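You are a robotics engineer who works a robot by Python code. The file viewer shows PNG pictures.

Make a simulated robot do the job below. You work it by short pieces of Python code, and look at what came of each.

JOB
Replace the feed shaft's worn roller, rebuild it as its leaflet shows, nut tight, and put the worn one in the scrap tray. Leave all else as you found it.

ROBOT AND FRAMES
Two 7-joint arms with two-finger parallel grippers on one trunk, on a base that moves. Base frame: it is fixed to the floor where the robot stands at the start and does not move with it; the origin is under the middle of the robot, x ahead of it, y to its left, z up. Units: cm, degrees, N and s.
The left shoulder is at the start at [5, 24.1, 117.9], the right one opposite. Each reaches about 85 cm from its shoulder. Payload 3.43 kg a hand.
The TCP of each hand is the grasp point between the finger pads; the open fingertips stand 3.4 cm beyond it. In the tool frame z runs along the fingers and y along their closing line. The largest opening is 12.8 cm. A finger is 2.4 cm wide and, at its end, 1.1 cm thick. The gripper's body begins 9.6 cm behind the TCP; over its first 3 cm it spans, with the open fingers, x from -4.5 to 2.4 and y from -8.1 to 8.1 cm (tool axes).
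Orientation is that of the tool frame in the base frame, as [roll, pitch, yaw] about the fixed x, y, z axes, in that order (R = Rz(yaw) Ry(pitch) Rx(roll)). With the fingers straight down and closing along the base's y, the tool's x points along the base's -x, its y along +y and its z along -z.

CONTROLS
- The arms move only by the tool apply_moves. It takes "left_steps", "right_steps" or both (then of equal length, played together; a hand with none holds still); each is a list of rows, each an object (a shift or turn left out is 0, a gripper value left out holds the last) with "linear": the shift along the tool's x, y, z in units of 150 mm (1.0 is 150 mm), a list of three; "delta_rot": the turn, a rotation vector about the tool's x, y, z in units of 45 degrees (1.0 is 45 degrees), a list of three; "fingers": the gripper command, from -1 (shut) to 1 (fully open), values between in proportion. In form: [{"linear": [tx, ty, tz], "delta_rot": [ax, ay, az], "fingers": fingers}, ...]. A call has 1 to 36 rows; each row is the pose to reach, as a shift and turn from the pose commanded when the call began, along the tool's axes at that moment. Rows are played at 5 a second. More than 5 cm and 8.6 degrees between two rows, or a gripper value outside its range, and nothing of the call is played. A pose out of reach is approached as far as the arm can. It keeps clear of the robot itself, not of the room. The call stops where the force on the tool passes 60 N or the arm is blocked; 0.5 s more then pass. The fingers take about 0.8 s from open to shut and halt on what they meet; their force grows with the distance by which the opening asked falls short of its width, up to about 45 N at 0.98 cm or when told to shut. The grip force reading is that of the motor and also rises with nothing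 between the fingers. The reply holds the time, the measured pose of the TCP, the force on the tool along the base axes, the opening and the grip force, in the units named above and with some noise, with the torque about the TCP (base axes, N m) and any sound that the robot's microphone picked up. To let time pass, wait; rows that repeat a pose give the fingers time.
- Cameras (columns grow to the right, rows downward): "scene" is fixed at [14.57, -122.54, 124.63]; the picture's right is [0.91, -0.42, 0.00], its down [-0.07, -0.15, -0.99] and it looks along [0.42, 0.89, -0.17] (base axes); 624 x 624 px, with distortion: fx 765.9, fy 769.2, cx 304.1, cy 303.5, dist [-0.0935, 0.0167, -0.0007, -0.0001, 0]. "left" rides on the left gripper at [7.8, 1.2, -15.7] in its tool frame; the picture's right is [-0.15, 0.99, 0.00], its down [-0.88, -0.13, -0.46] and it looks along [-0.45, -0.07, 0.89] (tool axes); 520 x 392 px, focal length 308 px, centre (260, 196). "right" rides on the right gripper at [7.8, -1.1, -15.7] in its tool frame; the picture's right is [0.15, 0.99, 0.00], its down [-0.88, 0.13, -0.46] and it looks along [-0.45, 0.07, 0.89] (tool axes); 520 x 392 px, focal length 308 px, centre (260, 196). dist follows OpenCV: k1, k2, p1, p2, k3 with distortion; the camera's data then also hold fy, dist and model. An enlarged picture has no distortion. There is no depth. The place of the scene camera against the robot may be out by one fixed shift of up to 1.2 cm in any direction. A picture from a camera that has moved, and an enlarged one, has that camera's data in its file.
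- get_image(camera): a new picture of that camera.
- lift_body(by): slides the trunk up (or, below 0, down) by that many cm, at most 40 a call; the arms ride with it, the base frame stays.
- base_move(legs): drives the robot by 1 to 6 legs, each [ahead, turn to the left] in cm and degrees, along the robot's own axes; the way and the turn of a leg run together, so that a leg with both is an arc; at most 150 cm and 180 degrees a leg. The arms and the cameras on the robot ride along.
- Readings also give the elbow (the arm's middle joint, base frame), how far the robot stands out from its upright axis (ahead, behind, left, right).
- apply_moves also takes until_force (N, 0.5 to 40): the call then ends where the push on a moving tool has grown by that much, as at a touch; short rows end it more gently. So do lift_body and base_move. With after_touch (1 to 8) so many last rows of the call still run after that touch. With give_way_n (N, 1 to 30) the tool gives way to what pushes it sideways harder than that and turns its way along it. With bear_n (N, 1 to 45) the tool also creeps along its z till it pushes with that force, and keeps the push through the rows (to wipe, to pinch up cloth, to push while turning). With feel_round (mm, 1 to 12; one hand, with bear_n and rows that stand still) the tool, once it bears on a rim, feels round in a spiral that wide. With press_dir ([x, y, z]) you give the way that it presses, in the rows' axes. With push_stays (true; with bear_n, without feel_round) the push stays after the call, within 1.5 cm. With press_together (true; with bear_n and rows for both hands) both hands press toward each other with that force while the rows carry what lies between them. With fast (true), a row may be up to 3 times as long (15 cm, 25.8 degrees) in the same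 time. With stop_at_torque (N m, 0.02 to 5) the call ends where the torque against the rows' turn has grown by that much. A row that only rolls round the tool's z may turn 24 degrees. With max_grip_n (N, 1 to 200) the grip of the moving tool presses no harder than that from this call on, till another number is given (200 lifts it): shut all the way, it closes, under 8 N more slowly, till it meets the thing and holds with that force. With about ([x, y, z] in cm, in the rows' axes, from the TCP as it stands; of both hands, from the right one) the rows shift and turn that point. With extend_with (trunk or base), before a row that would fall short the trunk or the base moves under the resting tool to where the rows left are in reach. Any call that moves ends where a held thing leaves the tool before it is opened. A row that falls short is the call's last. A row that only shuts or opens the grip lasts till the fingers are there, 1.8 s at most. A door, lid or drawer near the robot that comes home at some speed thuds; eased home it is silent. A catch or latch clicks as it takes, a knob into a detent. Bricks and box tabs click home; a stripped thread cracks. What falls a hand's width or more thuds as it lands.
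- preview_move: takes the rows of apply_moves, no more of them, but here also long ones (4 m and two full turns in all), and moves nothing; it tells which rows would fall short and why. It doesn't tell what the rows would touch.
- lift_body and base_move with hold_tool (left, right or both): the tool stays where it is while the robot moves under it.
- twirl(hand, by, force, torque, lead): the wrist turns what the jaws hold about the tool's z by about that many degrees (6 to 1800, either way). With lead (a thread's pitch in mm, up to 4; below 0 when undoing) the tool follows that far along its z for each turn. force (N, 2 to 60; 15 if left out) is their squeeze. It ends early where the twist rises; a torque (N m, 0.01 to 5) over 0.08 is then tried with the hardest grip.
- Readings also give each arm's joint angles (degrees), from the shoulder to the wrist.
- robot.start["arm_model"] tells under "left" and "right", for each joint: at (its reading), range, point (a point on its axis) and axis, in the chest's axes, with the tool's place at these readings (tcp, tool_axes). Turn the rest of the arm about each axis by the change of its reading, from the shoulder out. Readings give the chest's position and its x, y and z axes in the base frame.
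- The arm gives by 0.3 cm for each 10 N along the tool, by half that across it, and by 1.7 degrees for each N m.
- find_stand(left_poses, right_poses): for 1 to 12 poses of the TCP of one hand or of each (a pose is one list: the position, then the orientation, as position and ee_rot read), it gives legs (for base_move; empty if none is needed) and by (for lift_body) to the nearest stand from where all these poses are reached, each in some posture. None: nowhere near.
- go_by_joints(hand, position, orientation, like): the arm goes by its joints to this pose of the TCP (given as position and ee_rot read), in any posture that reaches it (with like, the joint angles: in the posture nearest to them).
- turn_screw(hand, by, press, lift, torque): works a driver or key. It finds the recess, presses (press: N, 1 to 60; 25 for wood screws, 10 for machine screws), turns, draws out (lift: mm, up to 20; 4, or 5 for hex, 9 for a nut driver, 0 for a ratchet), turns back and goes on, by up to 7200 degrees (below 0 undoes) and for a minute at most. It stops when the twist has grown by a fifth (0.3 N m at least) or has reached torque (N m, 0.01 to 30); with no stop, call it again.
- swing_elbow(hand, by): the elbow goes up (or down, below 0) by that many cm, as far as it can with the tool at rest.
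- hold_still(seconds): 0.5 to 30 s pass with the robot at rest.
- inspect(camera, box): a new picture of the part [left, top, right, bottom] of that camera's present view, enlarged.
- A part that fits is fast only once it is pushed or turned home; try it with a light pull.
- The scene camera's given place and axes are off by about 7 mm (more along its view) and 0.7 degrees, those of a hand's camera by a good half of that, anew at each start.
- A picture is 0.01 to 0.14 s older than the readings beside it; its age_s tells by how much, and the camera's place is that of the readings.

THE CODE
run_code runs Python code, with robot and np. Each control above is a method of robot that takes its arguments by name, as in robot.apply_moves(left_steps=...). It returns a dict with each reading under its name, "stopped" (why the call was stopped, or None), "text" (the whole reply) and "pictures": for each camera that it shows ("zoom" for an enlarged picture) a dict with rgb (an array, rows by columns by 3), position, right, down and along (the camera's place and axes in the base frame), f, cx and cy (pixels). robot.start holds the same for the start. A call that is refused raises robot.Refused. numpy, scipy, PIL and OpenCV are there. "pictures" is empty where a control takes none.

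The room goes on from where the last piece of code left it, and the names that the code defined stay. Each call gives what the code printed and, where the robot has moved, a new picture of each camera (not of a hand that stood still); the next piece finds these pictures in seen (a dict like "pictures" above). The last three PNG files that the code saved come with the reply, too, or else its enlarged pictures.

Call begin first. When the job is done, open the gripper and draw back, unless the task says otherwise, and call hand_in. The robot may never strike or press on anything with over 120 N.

Request:
begin()

```text
The code runs in /workdir/runs/start0.
clock: 0.0
left_position: [44.04, 2.37, 111.57]
left_ee_rot: [-179.9, 0.0, -179.9]
left_ft_force: [0.0, 0.0, 0.2]
left_torque: [0.04, 0.03, -0.02]
left_width: 12.8
left_grasp_force: 0.0
left_joint angles: [109.2, 14.1, -83.4, 84.3, -72.2, 102.6, -106.7]
left_elbow: [33.68, 29.78, 128.13]
right_position: [35.62, -42.15, 120.57]
right_ee_rot: [179.9, 0.0, 180.0]
right_ft_force: [-0.3, -0.8, 0.3]
right_torque: [-0.03, 0.01, 0.03]
right_width: 12.79
right_grasp_force: 0.1
right_joint angles: [-1.5, 126.0, 20.6, 94.6, 128.4, -102.3, 16.2]
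right_elbow: [7.37, -49.0, 136.64]
trunk travel left (down, up): [-35.0, 5.1]
robot x, y, heading: [0.05, -0.07, 0.3]
stands out: [48.5, 28.0, 35.8, 55.7]
chest position: [0.03, -0.01, 117.86]
chest axes: [[1.0, 0.0, 0.0], [0.0, 1.0, 0.0], [0.0, 0.0, 1.0]]
at 0 s; pictures: scene, right, left
```

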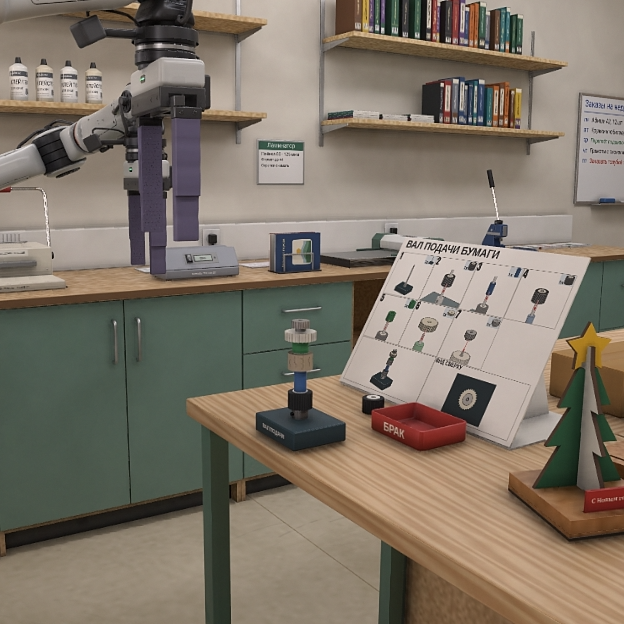

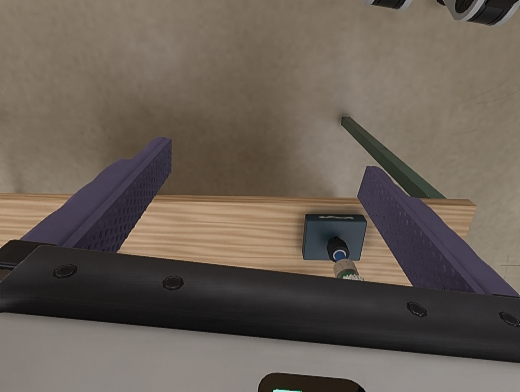

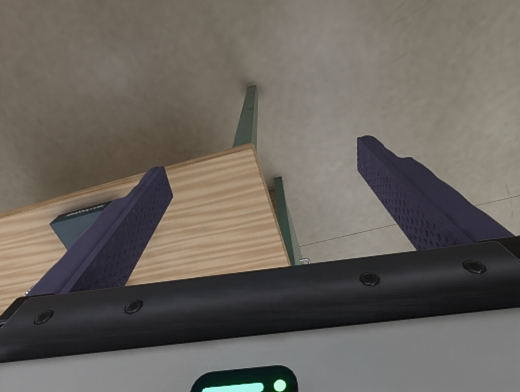

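```python
import numpy as np, cv2
from PIL import Image
def save(p,name): Image.fromarray(p['rgb'] if isinstance(p,dict) else p).save(name)
r=robot.inspect(camera="scene",box=[335,225,595,455]); save(r['pictures']['zoom'],'a.png'); print(r['text'])
r=robot.inspect(camera="scene",box=[240,310,400,470]); save(r['pictures']['zoom'],'b.png')
print(robot.start.keys())
for k,p in robot.start['pictures'].items(): print(k,{a:b for a,b in p.items() if a!='rgb'})
print(robot.start['arm_model'])
```

```text
2.35 times; it has an f, cx and cy of its own
dict_keys(['stopped', 'text', 'clock', 'left_position', 'left_ee_rot', 'left_ft_force', 'left_torque', 'left_width', 'left_grasp_force', 'left_joint angles', 'left_elbow', 'right_position', 'right_ee_rot', 'right_ft_force', 'right_torque', 'right_width', 'right_grasp_force', 'right_joint angles', 'right_elbow', 'trunk travel left (down, up)', 'robot x, y, heading', 'stands out', 'chest position', 'chest axes', 'pictures', 'arm_model'])
scene {'position': array([  14.57, -122.54,  124.63]), 'right': array([ 0.9053, -0.4249,  0.    ]), 'down': array([-0.0707, -0.1507, -0.986 ]), 'along': array([ 0.4189,  0.8926, -0.1665]), 'f': 765.9, 'cx': 304.1, 'cy': 303.5, 'fy': 769.2, 'dist': array([-0.0935,  0.0167, -0.0007, -0.0001,  0.    ]), 'model': 'radial', 'age_s': 0.037}
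right {'position': array([ 27.89, -43.22, 136.26]), 'right': array([-1.448e-01,  9.895e-01, -1.000e-04]), 'down': array([0.8813, 0.1291, 0.4547]), 'along': array([ 0.4499,  0.0658, -0.8906]), 'f': 308.4, 'cx': 260.0, 'cy': 196.0, 'age_s': 0.047}
left {'position': array([ 36.2 ,   3.48, 127.4 ]), 'right': array([ 1.443e-01,  9.895e-01, -8.000e-04]), 'down': array([ 0.8803, -0.128 ,  0.4567]), 'along': array([ 0.4518, -0.0666, -0.8896]), 'f': 308.4, 'cx': 260.0, 'cy': 196.0, 'age_s': 0.021}
{'left': {'at': [109.16, 14.12, -83.4, 84.32, -72.22, 102.6, -106.66], 'range': [[-66.0, 170.0], [-23.0, 147.0], [-147.0, 147.0], [2.0, 144.0], [-164.0, 164.0], [-115.0, 115.0], [-172.0, 172.0]], 'point': [[5.0, 17.67, 0.0], [5.0, 24.11, 0.0], [13.52, 26.38, 2.96], [33.78, 29.75, 10.24], [38.26, 21.46, 12.94], [43.99, 2.39, 17.4], [44.0, 2.39, 11.9]], 'axis': [[0.0, -1.0, 0.0], [-0.3281, 0.0, 0.9446], [-0.9161, -0.244, -0.3182], [0.3524, -0.1114, -0.9292], [-0.2809, 0.9345, -0.2186], [0.9577, 0.2879, 0.0], [-0.0002, 0.0004, 1.0]], 'slides': [False, False, False, False, False, False, False], 'tcp': [44.0, 2.38, -6.2], 'tool_axes': [[-1.0, -0.0013, -0.0002], [-0.0013, 1.0, -0.0004], [0.0002, -0.0004, -1.0]]}, 'right': {'at': [-1.51, 126.0, 20.65, 94.62, 128.37, -102.26, 16.15], 'range': [[-66.0, 170.0], [-23.0, 147.0], [-147.0, 147.0], [2.0, 144.0], [-164.0, 164.0], [-115.0, 115.0], [-172.0, 172.0]], 'point': [[5.0, -17.68, 0.0], [5.0, -24.12, 0.0], [5.14, -31.64, 5.46], [7.36, -48.78, 18.74], [16.56, -47.75, 21.99], [35.71, -42.21, 26.32], [35.71, -42.21, 20.82]], 'axis': [[0.0, -1.0, 0.0], [-0.9997, 0.0, 0.0263], [0.0154, -0.809, 0.5876], [-0.3326, 0.55, 0.7661], [0.9386, 0.2717, 0.2125], [0.2781, -0.9606, 0.0001], [0.0002, -0.0001, -1.0]], 'slides': [False, False, False, False, False,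 False, False], 'tcp': [35.71, -42.21, 2.72], 'tool_axes': [[-1.0, 0.0002, -0.0002], [0.0002, 1.0, -0.0001], [0.0002, -0.0001, -1.0]]}}
at 0 s; pictures: a.png, b.png
```

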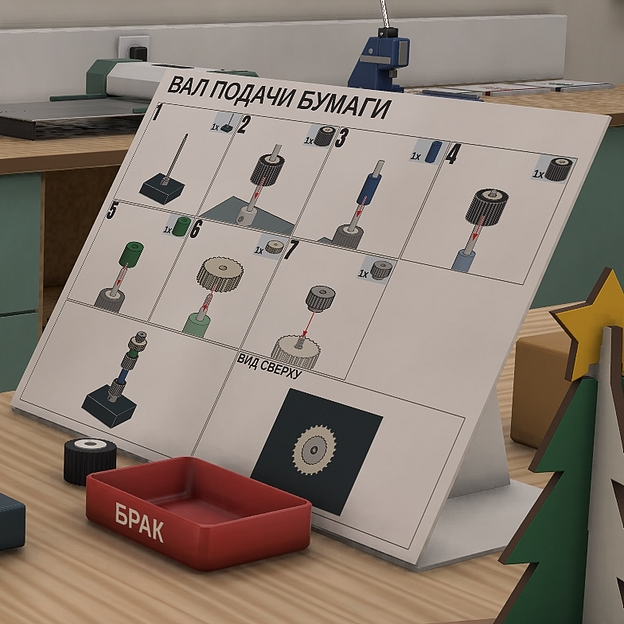

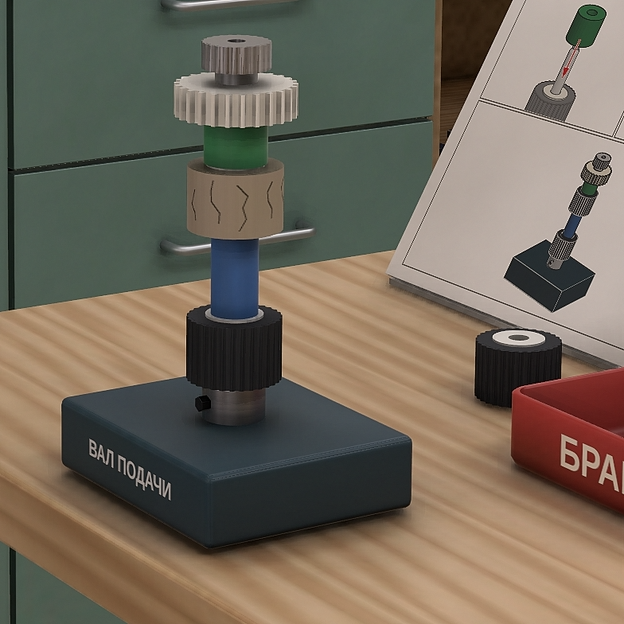

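```python
r=robot.inspect(camera="scene",box=[375,245,485,355]); save(r['pictures']['zoom'],'a.png'); print(r['text'])
r=robot.inspect(camera="scene",box=[460,250,580,370]); save(r['pictures']['zoom'],'b.png')
r=robot.inspect(camera="scene",box=[355,300,505,450]); save(r['pictures']['zoom'],'c.png')
```

```text
5.62 times; it has an f, cx and cy of its own
at 0 s; pictures: a.png, b.png, c.png
```

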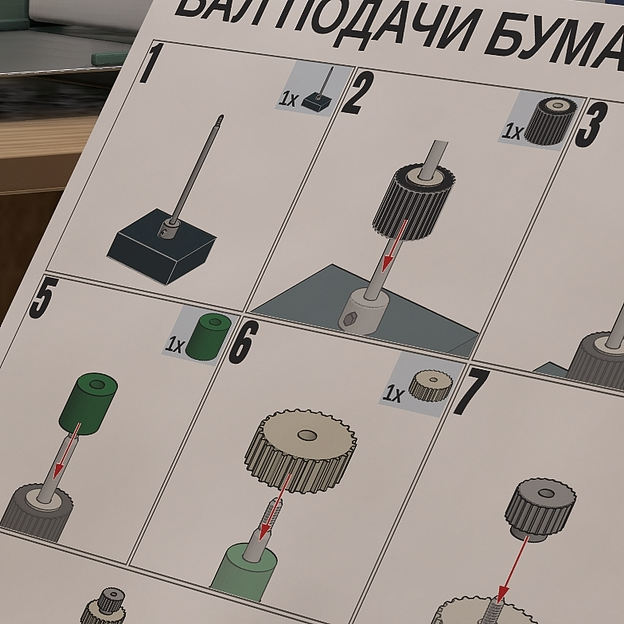

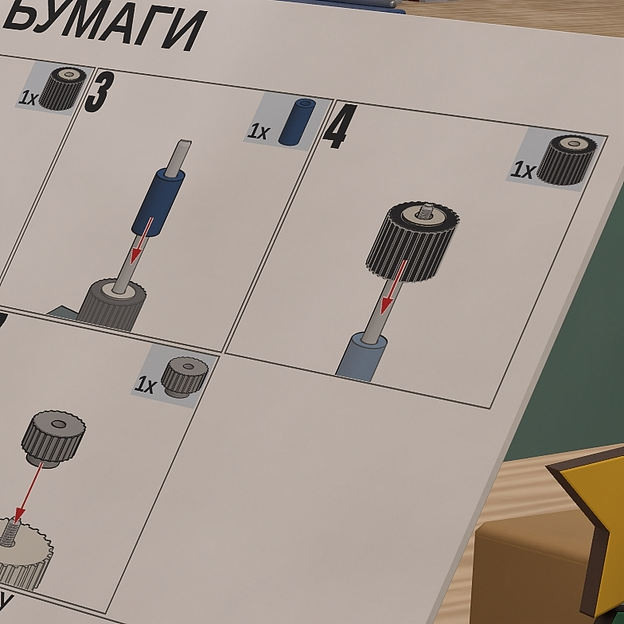

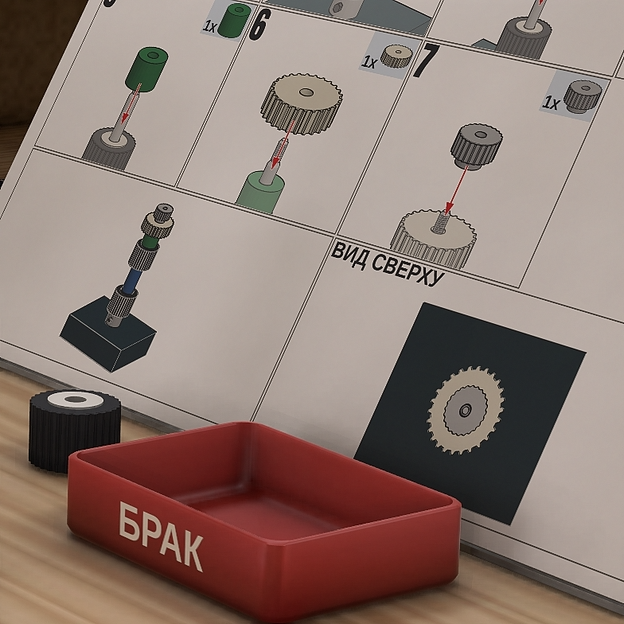

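```python
from scipy.spatial.transform import Rotation as Rot
def ray(p,u,v):
    if 'dist' in p and p.get('dist') is not None and np.any(np.array(p['dist'])!=0):
        K=np.array([[p['f'],0,p['cx']],[0,p.get('fy',p['f']),p['cy']],[0,0,1]])
        x,y=cv2.undistortPoints(np.array([[[u,v]]],float),K,np.array(p['dist'],float))[0,0]
    else:
        x=(u-p['cx'])/p['f']; y=(v-p['cy'])/p.get('fy',p['f'])
    d=np.array(p['along'])+x*np.array(p['right'])+y*np.array(p['down'])
    return np.array(p['position'],float),d/np.linalg.norm(d)
def tri(*rays):
    A=np.zeros((3,3));b=np.zeros(3)
    for o,d in rays:
        M=np.eye(3)-np.outer(d,d);A+=M;b+=M@o
    X=np.linalg.solve(A,b)
    return X,[round(float(np.linalg.norm(np.cross(X-o,d))),3) for o,d in rays]
def onz(p,u,v,z):
    o,d=ray(p,u,v); return o+d*(z-o[2])/d[2]
def proj(p,X):
    d=np.array(X,float)-np.array(p['position'])
    x=d@p['right']/(d@p['along']); y=d@p['down']/(d@p['along'])
    if 'dist' in p and p.get('dist') is not None:
        k1,k2,p1,p2,k3=p['dist']; r2=x*x+y*y; s=1+k1*r2+k2*r2*r2+k3*r2**3
        x,y=x*s+2*p1*x*y+p2*(r2+2*x*x),y*s+p1*(r2+2*y*y)+2*p2*x*y
    return np.array([p['cx']+p['f']*x,p['cy']+p.get('fy',p['f'])*y])
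np.set_printoptions(precision=2,suppress=True)
S0=robot.inspect(camera="scene",box=[240,310,400,470])['pictures']['zoom']
print({a:b for a,b in S0.items() if a!='rgb'})
R0=robot.inspect(camera="right",box=[290,190,400,300])['pictures']['zoom']; save(R0,'a.png')
print({a:b for a,b in R0.items() if a!='rgb'},R0['rgb'].shape)
P=robot.start['pictures']
print('table corner',tri(ray(P['scene'],187,399),ray(P['right'],473,200),ray(P['left'],252,144)))
```

```text
{'position': array([  14.57, -122.54,  124.63]), 'right': array([ 0.91, -0.42,  0.  ]), 'down': array([-0.07, -0.15, -0.99]), 'along': array([ 0.42,  0.89, -0.17]), 'f': 2969.3, 'cx': 249.9, 'cy': -24.1, 'age_s': 0.037}
{'position': array([ 27.89, -43.22, 136.26]), 'right': array([-0.14,  0.99, -0.  ]), 'down': array([0.88, 0.13, 0.45]), 'along': array([ 0.45,  0.07, -0.89]), 'f': 1099.0, 'cx': -42.9, 'cy': 21.4, 'age_s': 0.047} (392, 520, 3)
table corner (array([49.17,  0.07, 86.21]), [1.019, 0.901, 0.434])
at 0 s; pictures: a.png
```

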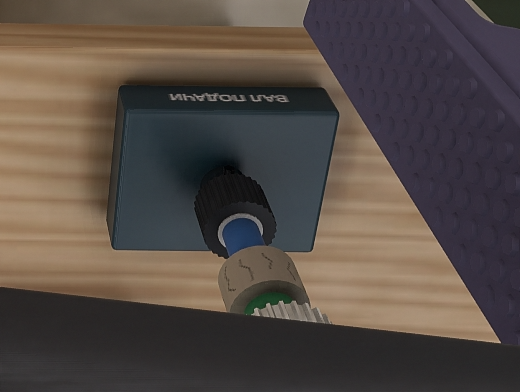

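```python
for a,b in [((62,398),(338,110)),((215,464),(122,108)),((412,437),(113,248)),((234,318),(240,232))]:
    print(tri(ray(S0,*a),ray(R0,*b)))
for uv in [(187,399),(225,435),(400,550),(500,615)]: print(onz(P['scene'],*uv,86))
for uv in [(0,194),(473,200),(200,197)]: print(onz(P['right'],*uv,86))
print('roller',onz(S0,518,395,86))
print('tray',[onz(P['scene'],*uv,86) for uv in [(372,430),(420,451),(466,438)]])
print('leaflet',[onz(P['scene'],*uv,86) for uv in [(340,383),(512,448),(570,430)]])
print('tree',[onz(P['scene'],*uv,86) for uv in [(509,490),(570,541)]])
```

```text
(array([ 54.13, -20.32,  89.58]), [0.461, 0.461])
(array([ 55.51, -31.14,  90.  ]), [0.613, 0.613])
(array([ 64.45, -29.53,  89.29]), [0.437, 0.437])
(array([ 59.46, -24.74,  93.25]), [0.371, 0.371])
[50.76  2.8  86.  ]
[ 50.57 -17.75  86.  ]
[ 55.14 -59.79  86.  ]
[ 56.66 -74.23  86.  ]
[ 59.74 -86.49  86.  ]
[48.42 -0.57 86.  ]
[ 55.08 -50.36  86.  ]
roller [ 76.58 -17.27  86.  ]
tray [array([ 71.8 , -25.17,  86.  ]), array([ 73.38, -36.04,  86.  ]), array([ 82.61, -34.48,  86.  ])]
leaflet [array([79.89,  0.74, 86.  ]), array([ 85.96, -40.93,  86.  ]), array([ 99.27, -38.79,  86.  ])]
tree [array([ 75.71, -52.56,  86.  ]), array([ 72.62, -66.37,  86.  ])]
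at 0 s; pictures: none, as the robot has not moved
```

```python
def Rm(e): return Rot.from_euler('xyz',e,degrees=True).as_matrix()
def Re(R): return Rot.from_matrix(R).as_euler('xyz',degrees=True)
last={'r':robot.start}
cmd={h:[np.array(robot.start[h+'_position'],float),Rm(robot.start[h+'_ee_rot'])] for h in('left','right')}
cmd['right']=[np.array([35.69,-42.19,120.58]),Rm([180,0,180])]
cmd['left']=[np.array([44.01,2.38,111.64]),Rm([180,0,-179.93])]
def meas(h,r=None):
    r=r or last['r']; return np.array(r[h+'_position'],float),Rm(r[h+'_ee_rot'])
def sync(h): cmd[h]=list(meas(h))
def show(r,hs=('right',)):
    for h in hs:
        print(h,'p',r[h+'_position'],'e',r[h+'_ee_rot'],'F',r[h+'_ft_force'],'T',r[h+'_torque'],'w',r[h+'_width'],'g',r[h+'_grasp_force'],'| stop',r['stopped'],'t',r['clock'])
def row(h,p,R,f=None):
    p0,R0_=cmd[h]
    d={'linear':(R0_.T@(np.array(p,float)-p0)/15).tolist(),'delta_rot':(Rot.from_matrix(R0_.T@R).as_rotvec(degrees=True)/45).tolist()}
    if f is not None: d['fingers']=float(f)
    return d
def path(h,wps,step=3.0,astep=7.0,f=None):
    rows=[];p0,R0_=cmd[h]
    for p,R in wps:
        p=p0 if p is None else np.array(p,float); R=R0_ if R is None else R
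        rv=Rot.from_matrix(R0_.T@R).as_rotvec()
        n=max(1,int(np.ceil(max(np.linalg.norm(p-p0)/step,np.degrees(np.linalg.norm(rv))/astep))))
        for i in range(1,n+1):
            rows.append(row(h,p0+(p-p0)*i/n,R0_@Rot.from_rotvec(rv*i/n).as_matrix(),f))
        p0,R0_=p,R
    return rows,p0,R0_
def go(h,p=None,R=None,f=None,step=3.0,astep=7.0,hold=0,via=(),quiet=False,**kw):
    rows,p1,R1=path(h,list(via)+[(p,R)],step,astep,f)
    rows+= [rows[-1]]*hold
    r=robot.apply_moves(**{h+'_steps':rows},**kw); last['r']=r
    if r['stopped'] or 'bear_n' in kw or 'give_way_n' in kw: sync(h)
    else: cmd[h]=[p1,R1]
    if not quiet or r['stopped']: show(r,(h,))
    return r
def fw(w): return float(np.clip(w/12.8*2-1,-1,1))
def down(yaw): return Rm([180,0,180+yaw])
r=go('right',[54,-25,122],down(0),hold=2); print(r['text'])
```

```text
right p [51.98, -26.86, 121.77] e [-180.0, -0.1, 180.0] F [-0.3, -0.6, 0.0] T [0.02, 0.02, 0.02] w 12.79 g 0.0 | stop None t 2.6
clock: 2.6
left_position: [44.04, 2.38, 111.56]
left_ee_rot: [-179.9, 0.0, -179.9]
left_ft_force: [0.1, 0.0, -0.6]
left_torque: [-0.04, 0.0, -0.01]
left_width: 12.8
left_grasp_force: 0.1
left_joint angles: [109.0, 14.2, -83.5, 84.5, -72.3, 102.4, -106.6]
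left_elbow: [34.15, 29.98, 128.31]
right_position: [51.98, -26.86, 121.77]
right_ee_rot: [-180.0, -0.1, 180.0]
right_ft_force: [-0.3, -0.6, 0.0]
right_torque: [0.02, 0.02, 0.02]
right_width: 12.79
right_grasp_force: 0.0
right_joint angles: [-57.8, 146.8, 86.0, 61.7, 108.1, -114.7, 31.6]
right_elbow: [27.82, -39.24, 132.34]
right hand out of reach, approached as far as the arm can: row 9 (row 9: joint 2, 6 at its end (1 is at the shoulder); short by 2.8 cm and 0.0 degrees)
right joints allow a turn about the tool's z of: [140.0, -200.0]
trunk travel left (down, up): [-35.0, 5.1]
robot x, y, heading: [0.05, -0.07, 0.3]
stands out: [56.7, 28.0, 35.9, 45.6]
chest position: [0.05, 0.01, 117.99]
chest axes: [[1.0, 0.0, -0.0001], [0.0, 1.0, 0.0], [0.0001, 0.0, 1.0]]
at 3 s; pictures: scene, right
```

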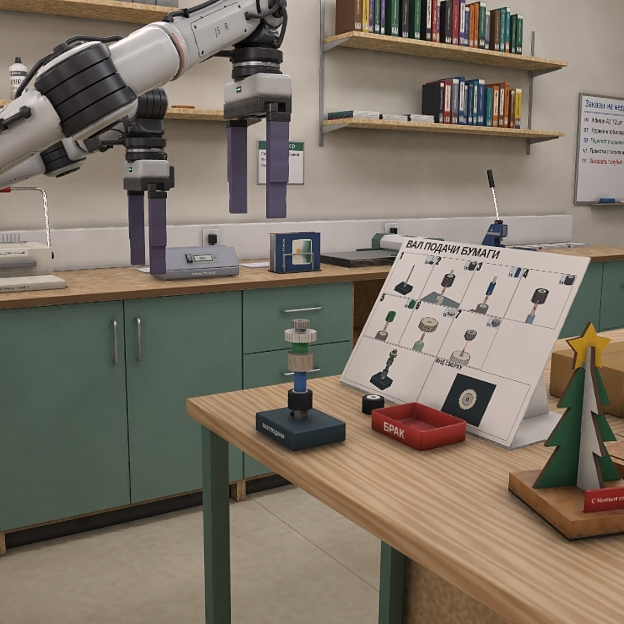

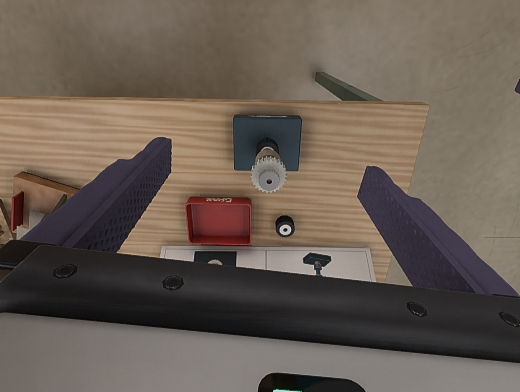

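```python
sync('right')
def zoom(cam,box,name=None):
    p=robot.inspect(camera=cam,box=[int(round(b)) for b in box])['pictures']['zoom']
    if name: save(p,name)
    return p
R1=zoom('right',[208,108,328,198],'a.png')
R2=zoom('right',[180,175,310,273],'b.png')
S1=zoom('scene',[248,312,352,416],'c.png')
print({a:b for a,b in R1.items() if a!='rgb'})
print({a:b for a,b in S1.items() if a!='rgb'})
```

```text
{'position': array([ 44.2 , -28.13, 137.5 ]), 'right': array([-0.15,  0.99, -0.  ]), 'down': array([0.88, 0.13, 0.45]), 'along': array([ 0.45,  0.06, -0.89]), 'f': 1336.4, 'cx': 225.3, 'cy': 382.3, 'age_s': 0.023}
{'position': array([  14.57, -122.54,  124.63]), 'right': array([ 0.91, -0.42,  0.  ]), 'down': array([-0.07, -0.15, -0.99]), 'along': array([ 0.42,  0.89, -0.17]), 'f': 4580.3, 'cx': 336.4, 'cy': -49.4, 'age_s': 0.046}
at 3 s; pictures: a.png, b.png, c.png
```

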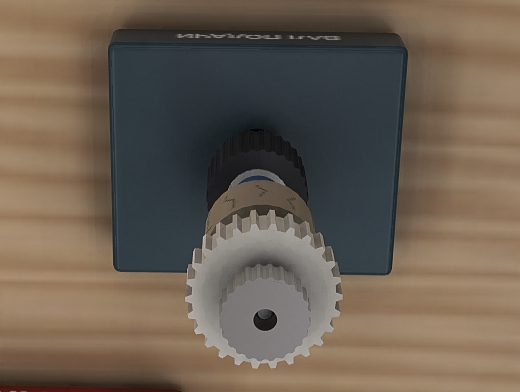

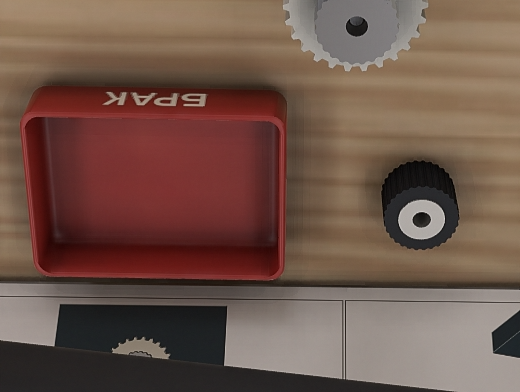

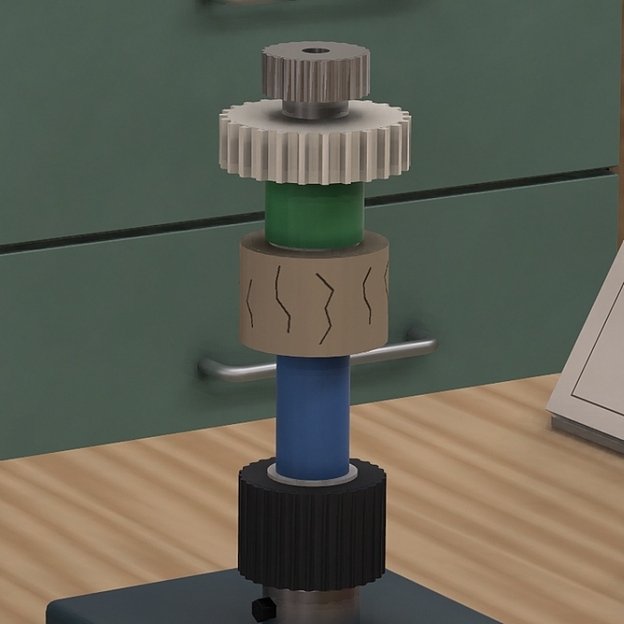

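```python
print('nut',tri(ray(S1,316,50),ray(R1,265,320)))
print('new roller',tri(ray(S0,519,338),ray(R2,422,219)))
for a,b in [((62,398),(407,48)),((215,464),(108,43)),((412,437),(114,271))]:
    print(tri(ray(S0,*a),ray(R1,*b)))
for a,b in [((473,200),(429,103))]:
    print(tri(ray(P['right'],*a),ray(seen['right'],*b)))
def prev(h,wps,**kw):
    rows=[row(h,p,R) for p,R in wps]
    r=robot.preview_move(**{h+'_steps':rows},**kw); print(r['text']); return r
prev('right',[([59.3,-25.2,116],down(0)),([59.3,-25.2,106],down(0)),([59.3,-25.2,100],down(0)),([59.3,-25.2,116],down(0)),([60,-40,112],down(0)),([60,-40,90],down(0)),([66,-18,112],down(0)),([76,-18,112],down(0)),([76,-18,90],down(0))])
print(robot.find_stand(right_poses=[[59.3,-25.2,116,180,0,180],[59.3,-25.2,100,180,0,180],[60,-40,90,180,0,180],[76,-18,90,180,0,180]])['text'])
```

```text
nut (array([ 59.43, -25.01, 103.96]), [0.367, 0.367])
new roller (array([ 75.3 , -18.94,  88.98]), [0.294, 0.294])
(array([ 54.36, -20.28,  89.7 ]), [0.227, 0.227])
(array([ 55.81, -30.87,  90.08]), [0.392, 0.392])
(array([ 64.51, -29.69,  89.49]), [0.244, 0.244])
(array([49.68,  1.99, 82.95]), [0.036, 0.036])
right hand would fall short: row 1, 2, 3, 4, 5, 6, 7, 8, 9 (row 1: joint 2, 6 at its end (1 is at the shoulder); short by 9.1 cm and 0.0 degrees; no clear posture reaches the last pose from here; it does with the base 20.0 cm ahead and 0.0 to the left; with extend_with the robot looks for a place from which the rows are in reach)
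legs: [[0.0, 18.4], [23.72, 0.0], [0.0, -18.4]]
by: 0.0
at 3 s; pictures: scene
```

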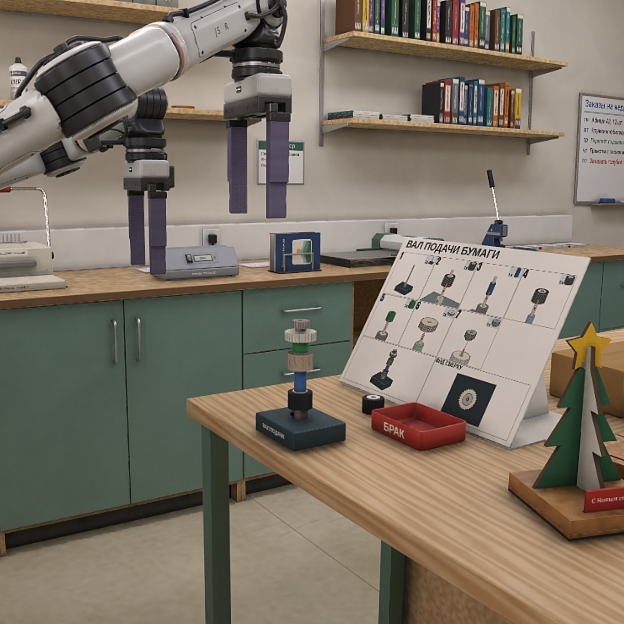

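```python
from scipy.optimize import least_squares
AM=robot.start['arm_model']
def rodr(a,t):
    a=np.array(a,float);a/=np.linalg.norm(a);K=np.array([[0,-a[2],a[1]],[a[2],0,-a[0]],[-a[1],a[0],0]])
    return np.eye(3)+np.sin(t)*K+(1-np.cos(t))*K@K
def fk(h,q,pts=False):
    m=AM[h];R=np.eye(3);t=np.zeros(3);PP=[]
    for i in range(7):
        c=np.array(m['point'][i]);PP.append(R@c+t)
        Ri=rodr(m['axis'][i],np.radians(q[i]-m['at'][i]))
        t=R@(c-Ri@c)+t;R=R@Ri
    out=(R@np.array(m['tcp'])+t,R@np.array(m['tool_axes']).T)
    return out+(PP,) if pts else out
p,R=fk('right',last['r']['right_joint angles']);print(p+last['r']['chest position'],Re(R))
def ik(h,p,R,q0,w=0.02):
    rg=np.array(AM[h]['range']);mid=rg.mean(1);half=(rg[:,1]-rg[:,0])/2
    def f(q):
        a,B=fk(h,q)
        return np.r_[a-p,20*Rot.from_matrix(B.T@R).as_rotvec(),w*10*((q-mid)/half)**5]
    s=least_squares(f,np.clip(q0,rg[:,0]+.1,rg[:,1]-.1),bounds=(rg[:,0],rg[:,1]),max_nfev=60)
    return s.x,np.linalg.norm(s.fun[:6]),np.minimum(s.x-rg[:,0],rg[:,1]-s.x).min()
def tochest(p,R,bx,by,hd,cz):
    Rz=Rm([0,0,hd]);return Rz.T@(np.array(p,float)-[bx,by,cz]),Rz.T@R
import time
qr=np.array(robot.start['right_joint angles'])
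T=[[59.4,-25.2,116],[59.4,-25.2,100],[60,-40,112],[60,-40,90],[75.3,-19,90],[75.3,-19,112],[76,-30,93]]
t0=time.time()
for st in [(18,0,0,122.9),(20,0,0,122.9),(20,-8,8,122.9),(22,-8,8,122.9),(22,-8,8,118)]:
    print(st)
    for t in T:
        q,e,m=ik('right',*tochest(t,down(8),*st),qr); print('  ',t,q.round(0),round(e,2),round(m))
print(time.time()-t0)
```

```text
[ 51.99 -26.93 121.72] [-179.92   -0.11  179.9 ]
(18, 0, 0, 122.9)
   [59.4, -25.2, 116] [-38. 132.  55. 106. 123. -88.  39.] 0.0 15
   [59.4, -25.2, 100] [-50. 134.  40. 114. 109. -64.  44.] 0.0 13
   [60, -40, 112] [-25. 121.  28. 100. 118. -85.  15.] 0.0 26
   [60, -40, 90] [-51. 127.  16. 102. 109. -48.  19.] 0.0 15
   [75.3, -19, 90] [-66. 147.  40.  91. 112. -43.  35.] 6.64 0
   [75.3, -19, 112] [-66. 147.  74.  76. 110. -87.  32.] 2.67 0
   [76, -30, 93] [-66. 147.  35.  76. 124. -53.  16.] 2.5 0
(20, 0, 0, 122.9)
   [59.4, -25.2, 116] [-35. 131.  53. 110. 123. -88.  41.] 0.0 16
   [59.4, -25.2, 100] [-48. 132.  39. 119. 108. -63.  47.] 0.0 15
   [60, -40, 112] [-19. 120.  23. 105. 117. -85.  16.] 0.0 27
   [60, -40, 90] [-48. 124.  14. 107. 105. -48.  22.] 0.0 18
   [75.3, -19, 90] [-66. 147.  40.  93. 111. -44.  37.] 5.64 0
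   [75.3, -19, 112] [-66. 147.  75.  78. 110. -89.  34.] 1.65 0
   [76, -30, 93] [-66. 147.  35.  78. 123. -55.  17.] 1.34 0
(20, -8, 8, 122.9)
   [59.4, -25.2, 116] [-35. 131.  57. 116. 125. -87.  56.] 0.0 16
   [59.4, -25.2, 100] [-48. 133.  42. 125. 106. -63.  63.] 0.0 14
   [60, -40, 112] [ -6. 118.  15. 117. 119. -84.  31.] 0.0 27
   [60, -40, 90] [-42. 120.  10. 120.  94. -49.  42.] 0.0 24
   [75.3, -19, 90] [-66. 147.  40.  96. 110. -45.  48.] 4.83 0
   [75.3, -19, 112] [-66. 147.  76.  80. 110. -91.  45.] 0.8 0
   [76, -30, 93] [-66. 144.  38.  84. 118. -57.  31.] 0.01 0
(22, -8, 8, 122.9)
   [59.4, -25.2, 116] [-33. 130.  57. 120. 126. -87.  58.] 0.0 17
   [59.4, -25.2, 100] [-47. 133.  41. 129. 105. -63.  66.] 0.0 14
   [60, -40, 112] [  0. 118.  10. 121. 119. -84.  32.] 0.0 23
   [60, -40, 90] [-38. 116.   7. 124.  90. -51.  44.] 0.0 20
   [75.3, -19, 90] [-66. 147.  41.  98. 108. -46.  50.] 4.06 0
   [75.3, -19, 112] [-66. 147.  76.  83. 110. -92.  48.] 0.03 0
   [76, -30, 93] [-64. 142.  37.  90. 115. -57.  34.] 0.01 2
(22, -8, 8, 118)
   [59.4, -25.2, 116] [-30. 132.  60. 114. 131. -93.  56.] 0.0 15
   [59.4, -25.2, 100] [-41. 130.  46. 128. 112. -70.  63.] 0.0 16
   [60, -40, 112] [  2. 121.  14. 116. 125. -90.  29.] 0.0 25
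   [60, -40, 90] [-26. 111.   7. 126.  94. -63.  41.] 0.0 18
   [75.3, -19, 90] [-66. 147.  48.  95. 110. -58.  49.] 2.23 0
   [75.3, -19, 112] [ -66.  147.   85.   80.  108. -101.   48.] 0.46 0
   [76, -30, 93] [-59. 140.  41.  91. 115. -64.  34.] 0.0 7
2.5878500938415527
at 3 s; pictures: none, as the robot has not moved
```

```python
rng=np.random.default_rng(0)
def fams(h,p,R,st,n=14):
    rg=np.array(AM[h]['range']);out=[]
    for i in range(n):
        q,e,m=ik(h,*tochest(p,R,*st),rng.uniform(rg[:,0],rg[:,1])*0.8)
        if e<0.2 and not any(np.abs(q-o[0]).max()<15 for o in out): out.append((q,e,m))
    return out
st=(18,0,0,122.9)
for t in [[59.4,-25.2,108],[75.3,-19,90]]:
    print(t)
    for q,e,m in fams('right',t,down(8),st): print('  ',q.round(0),round(e,2),round(m),'elbow',fk('right',q,True)[2][3]+[18,0,122.9])
```

```text
[59.4, -25.2, 108]
   [ 116.   55. -106.  112.  -74.   90. -133.] 0.0 25 elbow [ 40.44 -48.54 130.93]
   [ -44.  131.   48.  112.  -64.   77. -139.] 0.0 16 elbow [ 38.9  -46.36 137.65]
   [ 117.   55. -107.  112.  106.  -90.   46.] 0.0 25 elbow [ 40.4  -48.5  131.11]
   [-43. 132.  48. 112. 116. -76.  41.] 0.0 15 elbow [ 38.86 -46.25 137.86]
[75.3, -19, 90]
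   [ 79.  27. -88.  66.  82. -83.  31.] 0.0 32 elbow [ 51.03 -36.34 117.44]
   [  57.   18.  -44.   66.   47. -104.   22.] 0.0 11 elbow [ 48.95 -32.32 107.92]
   [  84.   27.  -98.   66.  -91.   78. -148.] 0.0 24 elbow [ 51.41 -36.24 119.64]
at 3 s; pictures: none, as the robot has not moved
```

```python
def side(tilt,az):
    # fingers point to azimuth az (deg), tilted down by tilt; camera on top
    t=np.radians(tilt);a=np.radians(az)
    z=np.array([np.cos(a)*np.cos(t),np.sin(a)*np.cos(t),-np.sin(t)])
    x=np.array([np.cos(a)*np.sin(t),np.sin(a)*np.sin(t),np.cos(t)])
    return np.c_[x,np.cross(z,x),z]
q0=np.array([116,55,-106,112,106,-90,46.])
ql=np.array(robot.start['left_joint angles'])
for st in [(14,0,0,118),(16,0,0,118),(16,0,0,121)]:
    print(st)
    for t in T:
        q,e,m=ik('right',*tochest(t,down(8),*st),q0); print('  ',t,q.round(0),round(e,2),round(m))
for q,e,m in fams('left',[58.6,-19,90],side(35,-82),(16,0,0,118),20): print('  L',q.round(0),round(e,2),round(m),'elbow',fk('left',q,True)[2][3]+[16,0,118])
print(onz(P['right'],438,198,86), onz(P['right'],343,120,0),onz(P['left'],252,87,0))
print([onz(seen['right'],*uv,88) for uv in [(80,188),(20,172)]])
```

```text
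(14, 0, 0, 118)
   [59.4, -25.2, 116] [ 134.   43. -113.   90.  121.  -99.   35.] 0.0 16
   [59.4, -25.2, 100] [ 110.   51. -105.  104.  102.  -88.   43.] 0.0 27
   [60, -40, 112] [ 132.   60. -117.   86.  109. -102.   16.] 0.0 13
   [60, -40, 90] [ 88.  68. -95.  95.  89. -83.  20.] 0.0 32
   [75.3, -19, 90] [ 89.  20. -97.  51.  94. -83.  23.] 0.0 32
   [75.3, -19, 112] [ 113.   12. -109.   36.  115. -100.   15.] 0.0 15
   [76, -30, 93] [ 92.  29. -98.  48.  96. -86.  10.] 0.0 29
(16, 0, 0, 118)
   [59.4, -25.2, 116] [ 136.   46. -113.   95.  121.  -99.   38.] 0.0 16
   [59.4, -25.2, 100] [ 110.   54. -105.  109.  102.  -88.   45.] 0.0 27
   [60, -40, 112] [ 134.   63. -117.   91.  109. -103.   18.] 0.0 12
   [60, -40, 90] [ 87.  71. -94. 100.  88. -83.  21.] 0.0 32
   [75.3, -19, 90] [ 89.  24. -98.  60.  93. -83.  28.] 0.0 32
   [75.3, -19, 112] [ 116.   17. -110.   48.  116.  -98.   20.] 0.0 17
   [76, -30, 93] [ 93.  34. -99.  58.  96. -85.  15.] 0.0 30
(16, 0, 0, 121)
   [59.4, -25.2, 116] [ 132.   48. -111.   99.  118.  -97.   39.] 0.0 18
   [59.4, -25.2, 100] [ 105.   54. -103.  109.   97.  -86.   46.] 0.0 29
   [60, -40, 112] [ 129.   65. -114.   94.  106. -101.   19.] 0.0 14
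   [60, -40, 90] [ 80.  70. -91.  99.  85. -80.  21.] 0.0 35
   [75.3, -19, 90] [ 85.  24. -96.  59.  90. -81.  28.] 0.0 34
   [75.3, -19, 112] [ 113.   19. -108.   53.  113.  -95.   23.] 0.0 20
   [76, -30, 93] [ 89.  34. -97.  57.  93. -83.  15.] 0.0 32
  L [  65.   13.  -87.   93. -111.   34.   -4.] 0.0 36 elbow [ 48.8   29.32 105.15]
  L [ 28.  -5. -42.  93.  46. -70. 148.] 0.0 18 elbow [36.84 20.09 91.58]
  L [  51.   10.  -70.   93. -118.   47.  -13.] 0.0 33 elbow [45.25 27.89 98.96]
[48.95 -7.11 86.  ] [54.22 -2.41 -0.  ] [52.8  -2.22  0.  ]
[array([ 72.27, -56.47,  88.  ]), array([ 70.63, -66.42,  88.  ])]
at 3 s; pictures: none, as the robot has not moved
```

```python
r=go('right',[36,-40,120],down(0),hold=1); print(r['right_joint angles'])
q,e,m=ik('right',*tochest([38,-32,116],down(8),0,0,0,118),q0); print(q,e,m)
try:
    r=robot.go_by_joints(hand='right',position=[38,-32,116],orientation=Re(down(8)).tolist(),like=q.tolist()); last['r']=r; print(r['text']); sync('right')
except robot.Refused as ex: print('refused',ex)
```

```text
right p [35.94, -40.15, 119.97] e [179.7, 0.2, -180.0] F [0.1, -0.1, -0.2] T [0.01, 0.01, -0.02] w 12.79 g 0.1 | stop None t 4.7
[-13.1, 117.6, 40.8, 97.4, 122.0, -109.0, 26.1]
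[ 142.78   60.74 -114.82  105.24  119.44 -105.14   34.92] 0.0017926049734712378 9.860959327807763
clock: 10.2
left_position: [44.04, 2.37, 111.56]
left_ee_rot: [-179.9, 0.0, -179.9]
left_ft_force: [0.1, 1.3, 0.8]
left_torque: [0.0, -0.01, 0.02]
left_width: 12.8
left_grasp_force: 0.1
left_joint angles: [109.0, 14.1, -83.4, 84.4, -72.3, 102.5, -106.6]
left_elbow: [33.71, 29.76, 128.16]
right_position: [38.01, -32.04, 115.95]
right_ee_rot: [179.8, 0.2, -171.9]
right_ft_force: [-0.3, 1.1, -0.5]
right_torque: [0.02, 0.03, -0.03]
right_width: 12.79
right_grasp_force: 0.0
right_joint angles: [141.3, 61.3, -112.8, 105.2, 118.9, -105.8, 35.2]
right_elbow: [16.06, -50.44, 130.44]
trunk travel left (down, up): [-35.0, 5.1]
robot x, y, heading: [0.05, -0.07, 0.3]
stands out: [48.5, 28.0, 35.8, 57.3]
chest position: [0.05, -0.01, 118.0]
chest axes: [[1.0, 0.0, -0.0001], [0.0, 1.0, 0.0001], [0.0001, -0.0001, 1.0]]
at 10 s; pictures: scene, right
```

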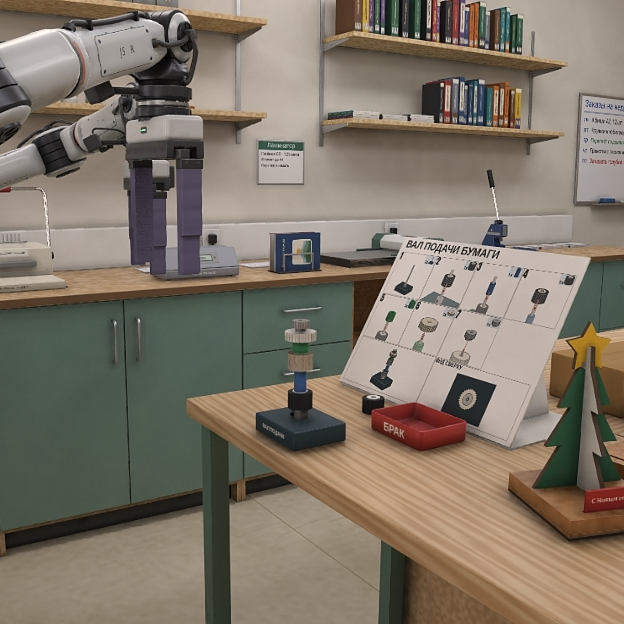

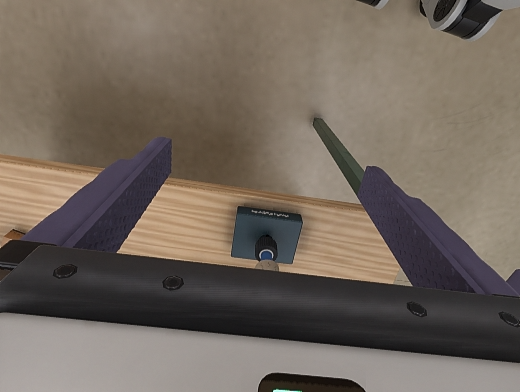

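```python
r=robot.lift_body(by=3); last['r']=r; show(r,('left','right'))
r=robot.base_move(legs=[[15,0]]); last['r']=r; print(r['text'])
r=robot.hold_still(seconds=0.5); last['r']=r; show(r,('left','right')); sync('left'); sync('right')
```

```text
left p [44.01, 2.37, 114.67] e [-179.9, 0.0, -179.9] F [-0.7, 0.7, -0.6] T [-0.04, -0.01, 0.0] w 12.8 g 0.0 | stop None t 11.3
right p [38.03, -32.05, 119.03] e [179.7, 0.2, -171.9] F [1.0, -0.1, -0.1] T [-0.01, -0.02, 0.03] w 12.79 g 0.0 | stop None t 11.3
clock: 12.9
left_position: [58.82, 2.32, 114.69]
left_ee_rot: [-179.9, 0.0, -179.9]
left_ft_force: [0.4, 0.0, 0.1]
left_torque: [0.0, 0.04, 0.03]
left_width: 12.8
left_grasp_force: 0.1
left_joint angles: [109.2, 14.1, -83.3, 84.2, -72.2, 102.7, -106.7]
left_elbow: [48.69, 29.5, 131.28]
right_position: [52.81, -32.09, 118.97]
right_ee_rot: [179.8, 0.2, -171.9]
right_ft_force: [-0.4, -0.7, -0.4]
right_torque: [0.0, 0.01, 0.0]
right_width: 12.79
right_grasp_force: 0.0
right_joint angles: [141.9, 61.0, -113.3, 105.1, 119.3, -105.8, 35.1]
right_elbow: [30.85, -50.43, 133.35]
trunk travel left (down, up): [-37.9, 2.2]
robot x, y, heading: [14.6, 0.17, 0.2]
stands out: [48.6, 28.0, 35.8, 57.3]
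chest position: [14.73, 0.01, 120.74]
chest axes: [[1.0, 0.0001, -0.0006], [-0.0001, 1.0, 0.0], [0.0006, 0.0, 1.0]]
left p [58.82, 2.33, 114.73] e [-179.9, 0.0, -179.9] F [-0.7, -0.1, 0.6] T [0.0, 0.02, -0.01] w 12.8 g 0.1 | stop None t 13.4
right p [52.8, -32.09, 119.01] e [179.8, 0.2, -171.9] F [0.3, -1.0, -1.1] T [0.0, 0.02, 0.02] w 12.79 g 0.1 | stop None t 13.4
at 13 s; pictures: scene, right, left
```

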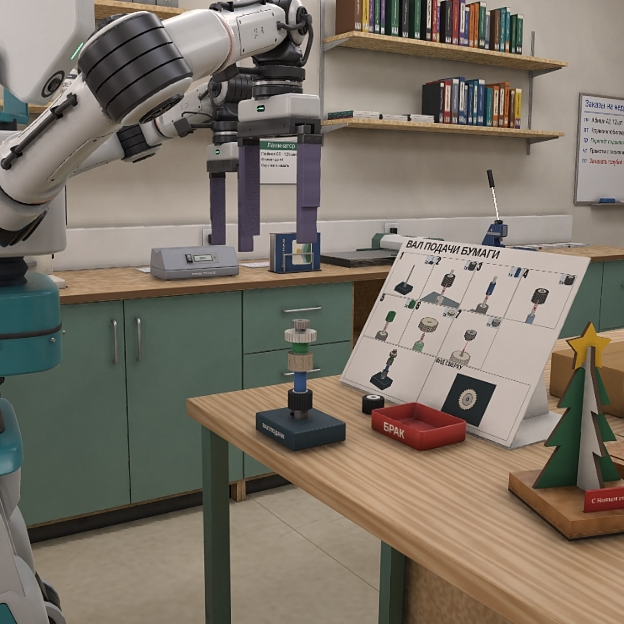

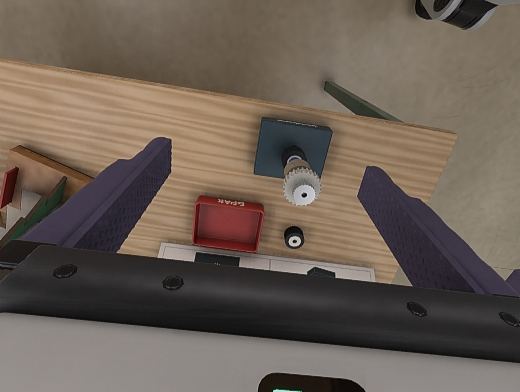

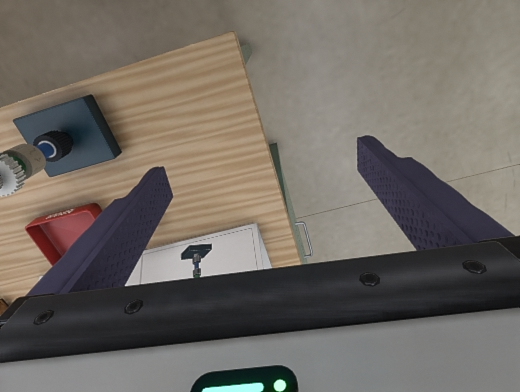

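```python
def zoomat(cam,X,half=44,name=None,full=None):
    full=full or robot.get_image(camera=cam)['pictures'][cam]
    u,v=proj(full,X);H,W=full['rgb'].shape[:2]
    hw=half;hh=half*H/W
    u=np.clip(u,hw,W-hw);v=np.clip(v,hh,H-hh)
    return zoom(cam,[u-hw,v-hh,u+hw,v+hh],name)
def avg(h,n=4):
    ps=[];Rs=[]
    for i in range(n):
        r=robot.hold_still(seconds=0.5); last['r']=r; p,R=meas(h);ps.append(p);Rs.append(R)
    return np.mean(ps,0),Rot.from_matrix(Rs).mean().as_matrix()
NUT=np.array([59.4,-25.2,103.9]); NEW=np.array([75.3,-19.1,88.8])
cal=[]
def calshot():
    p,R=avg('right',2)
    full=robot.get_image(camera='right')['pictures']['right']
    d=dict(p=p,R=R,full=full,nut=zoomat('right',NUT,50,full=full),new=zoomat('right',NEW,44,full=full))
    cal.append(d); print(p,Re(R),last['r']['right_joint angles']); return d
cmd['right']=list(avg('right'))
go('right',[59.4,-25.2,111],down(8),via=[([59.4,-25.2,116],down(8))],hold=1); calshot()
prev('right',[([59.4,-25.2,111],down(98))]);prev('right',[([59.4,-25.2,111],down(-82))])
save(cal[0]['nut'],'a.png')
```

```text
right p [59.36, -25.12, 110.94] e [179.9, -0.2, -172.0] F [0.1, -0.1, -0.3] T [-0.01, 0.03, -0.03] w 12.79 g 0.0 | stop None t 17.2
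[ 59.36 -25.12 110.97] [ 179.9    -0.1  -171.95] [127.7, 48.2, -115.1, 101.1, 114.7, -90.0, 39.4]
every row is in reach
every row is in reach
at 18 s; pictures: scene, right, a.png
```

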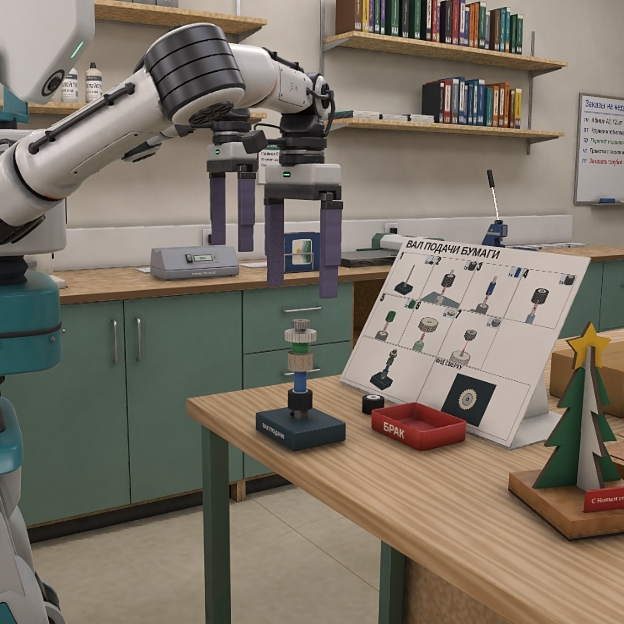

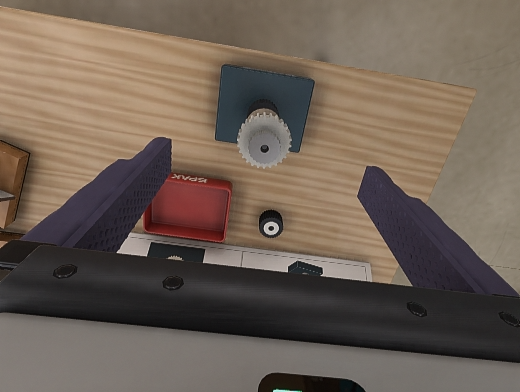

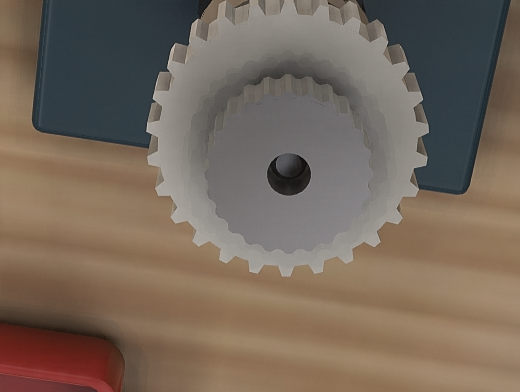

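```python
for p,yaw in [([59.4,-25.2,111],68),([59.4,-25.2,111],118),([59.4,-25.2,111],-52),([59.4,-25.2,111],-112),([65,-22,111],8),([55,-29,113],8),([66,-20,111],-60)]:
    go('right',p,down(yaw),hold=1,quiet=True,astep=8,via=[(None,down(8))] if yaw==-52 else []); calshot()
def mosaic(ims,cols,name):
    ims=[i['rgb'] if isinstance(i,dict) else i for i in ims]
    while len(ims)%cols: ims.append(np.zeros_like(ims[0]))
    save(np.vstack([np.hstack(ims[i:i+cols]) for i in range(0,len(ims),cols)]),name)
mosaic([c['nut'] for c in cal],3,'a.png'); mosaic([c['new'] for c in cal],3,'b.png')
```

```text
[ 59.35 -25.12 110.85] [ 179.7   -0.1 -112.1] [123.1, 49.2, -108.5, 100.8, 112.2, -93.4, -19.1]
[ 59.38 -25.13 110.87] [179.65   0.   -62.25] [120.1, 49.6, -104.2, 100.6, 110.6, -95.7, -68.3]
[ 59.39 -25.08 110.91] [179.9   0.1 127.9] [133.4, 46.1, -122.4, 100.9, 118.3, -86.4, 97.5]
[ 59.42 -25.04 110.91] [-179.9    0.2   67.8] [136.7, 44.2, -127.5, 100.8, 120.9, -83.7, 156.1]
[ 65.11 -21.98 111.05] [ 179.8    -0.2  -172.15] [120.7, 37.6, -110.5, 85.7, 114.1, -91.2, 36.2]
[ 55.07 -28.76 113.09] [ 179.8   -0.2 -172.3] [130.3, 58.5, -110.2, 108.3, 114.1, -97.8, 40.0]
[ 66.04 -19.7  110.97] [-179.8     0.15  119.95] [123.5, 32.2, -116.5, 82.7, 118.6, -87.4, 103.3]
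at 43 s; pictures: scene, right, a.png, b.png
```

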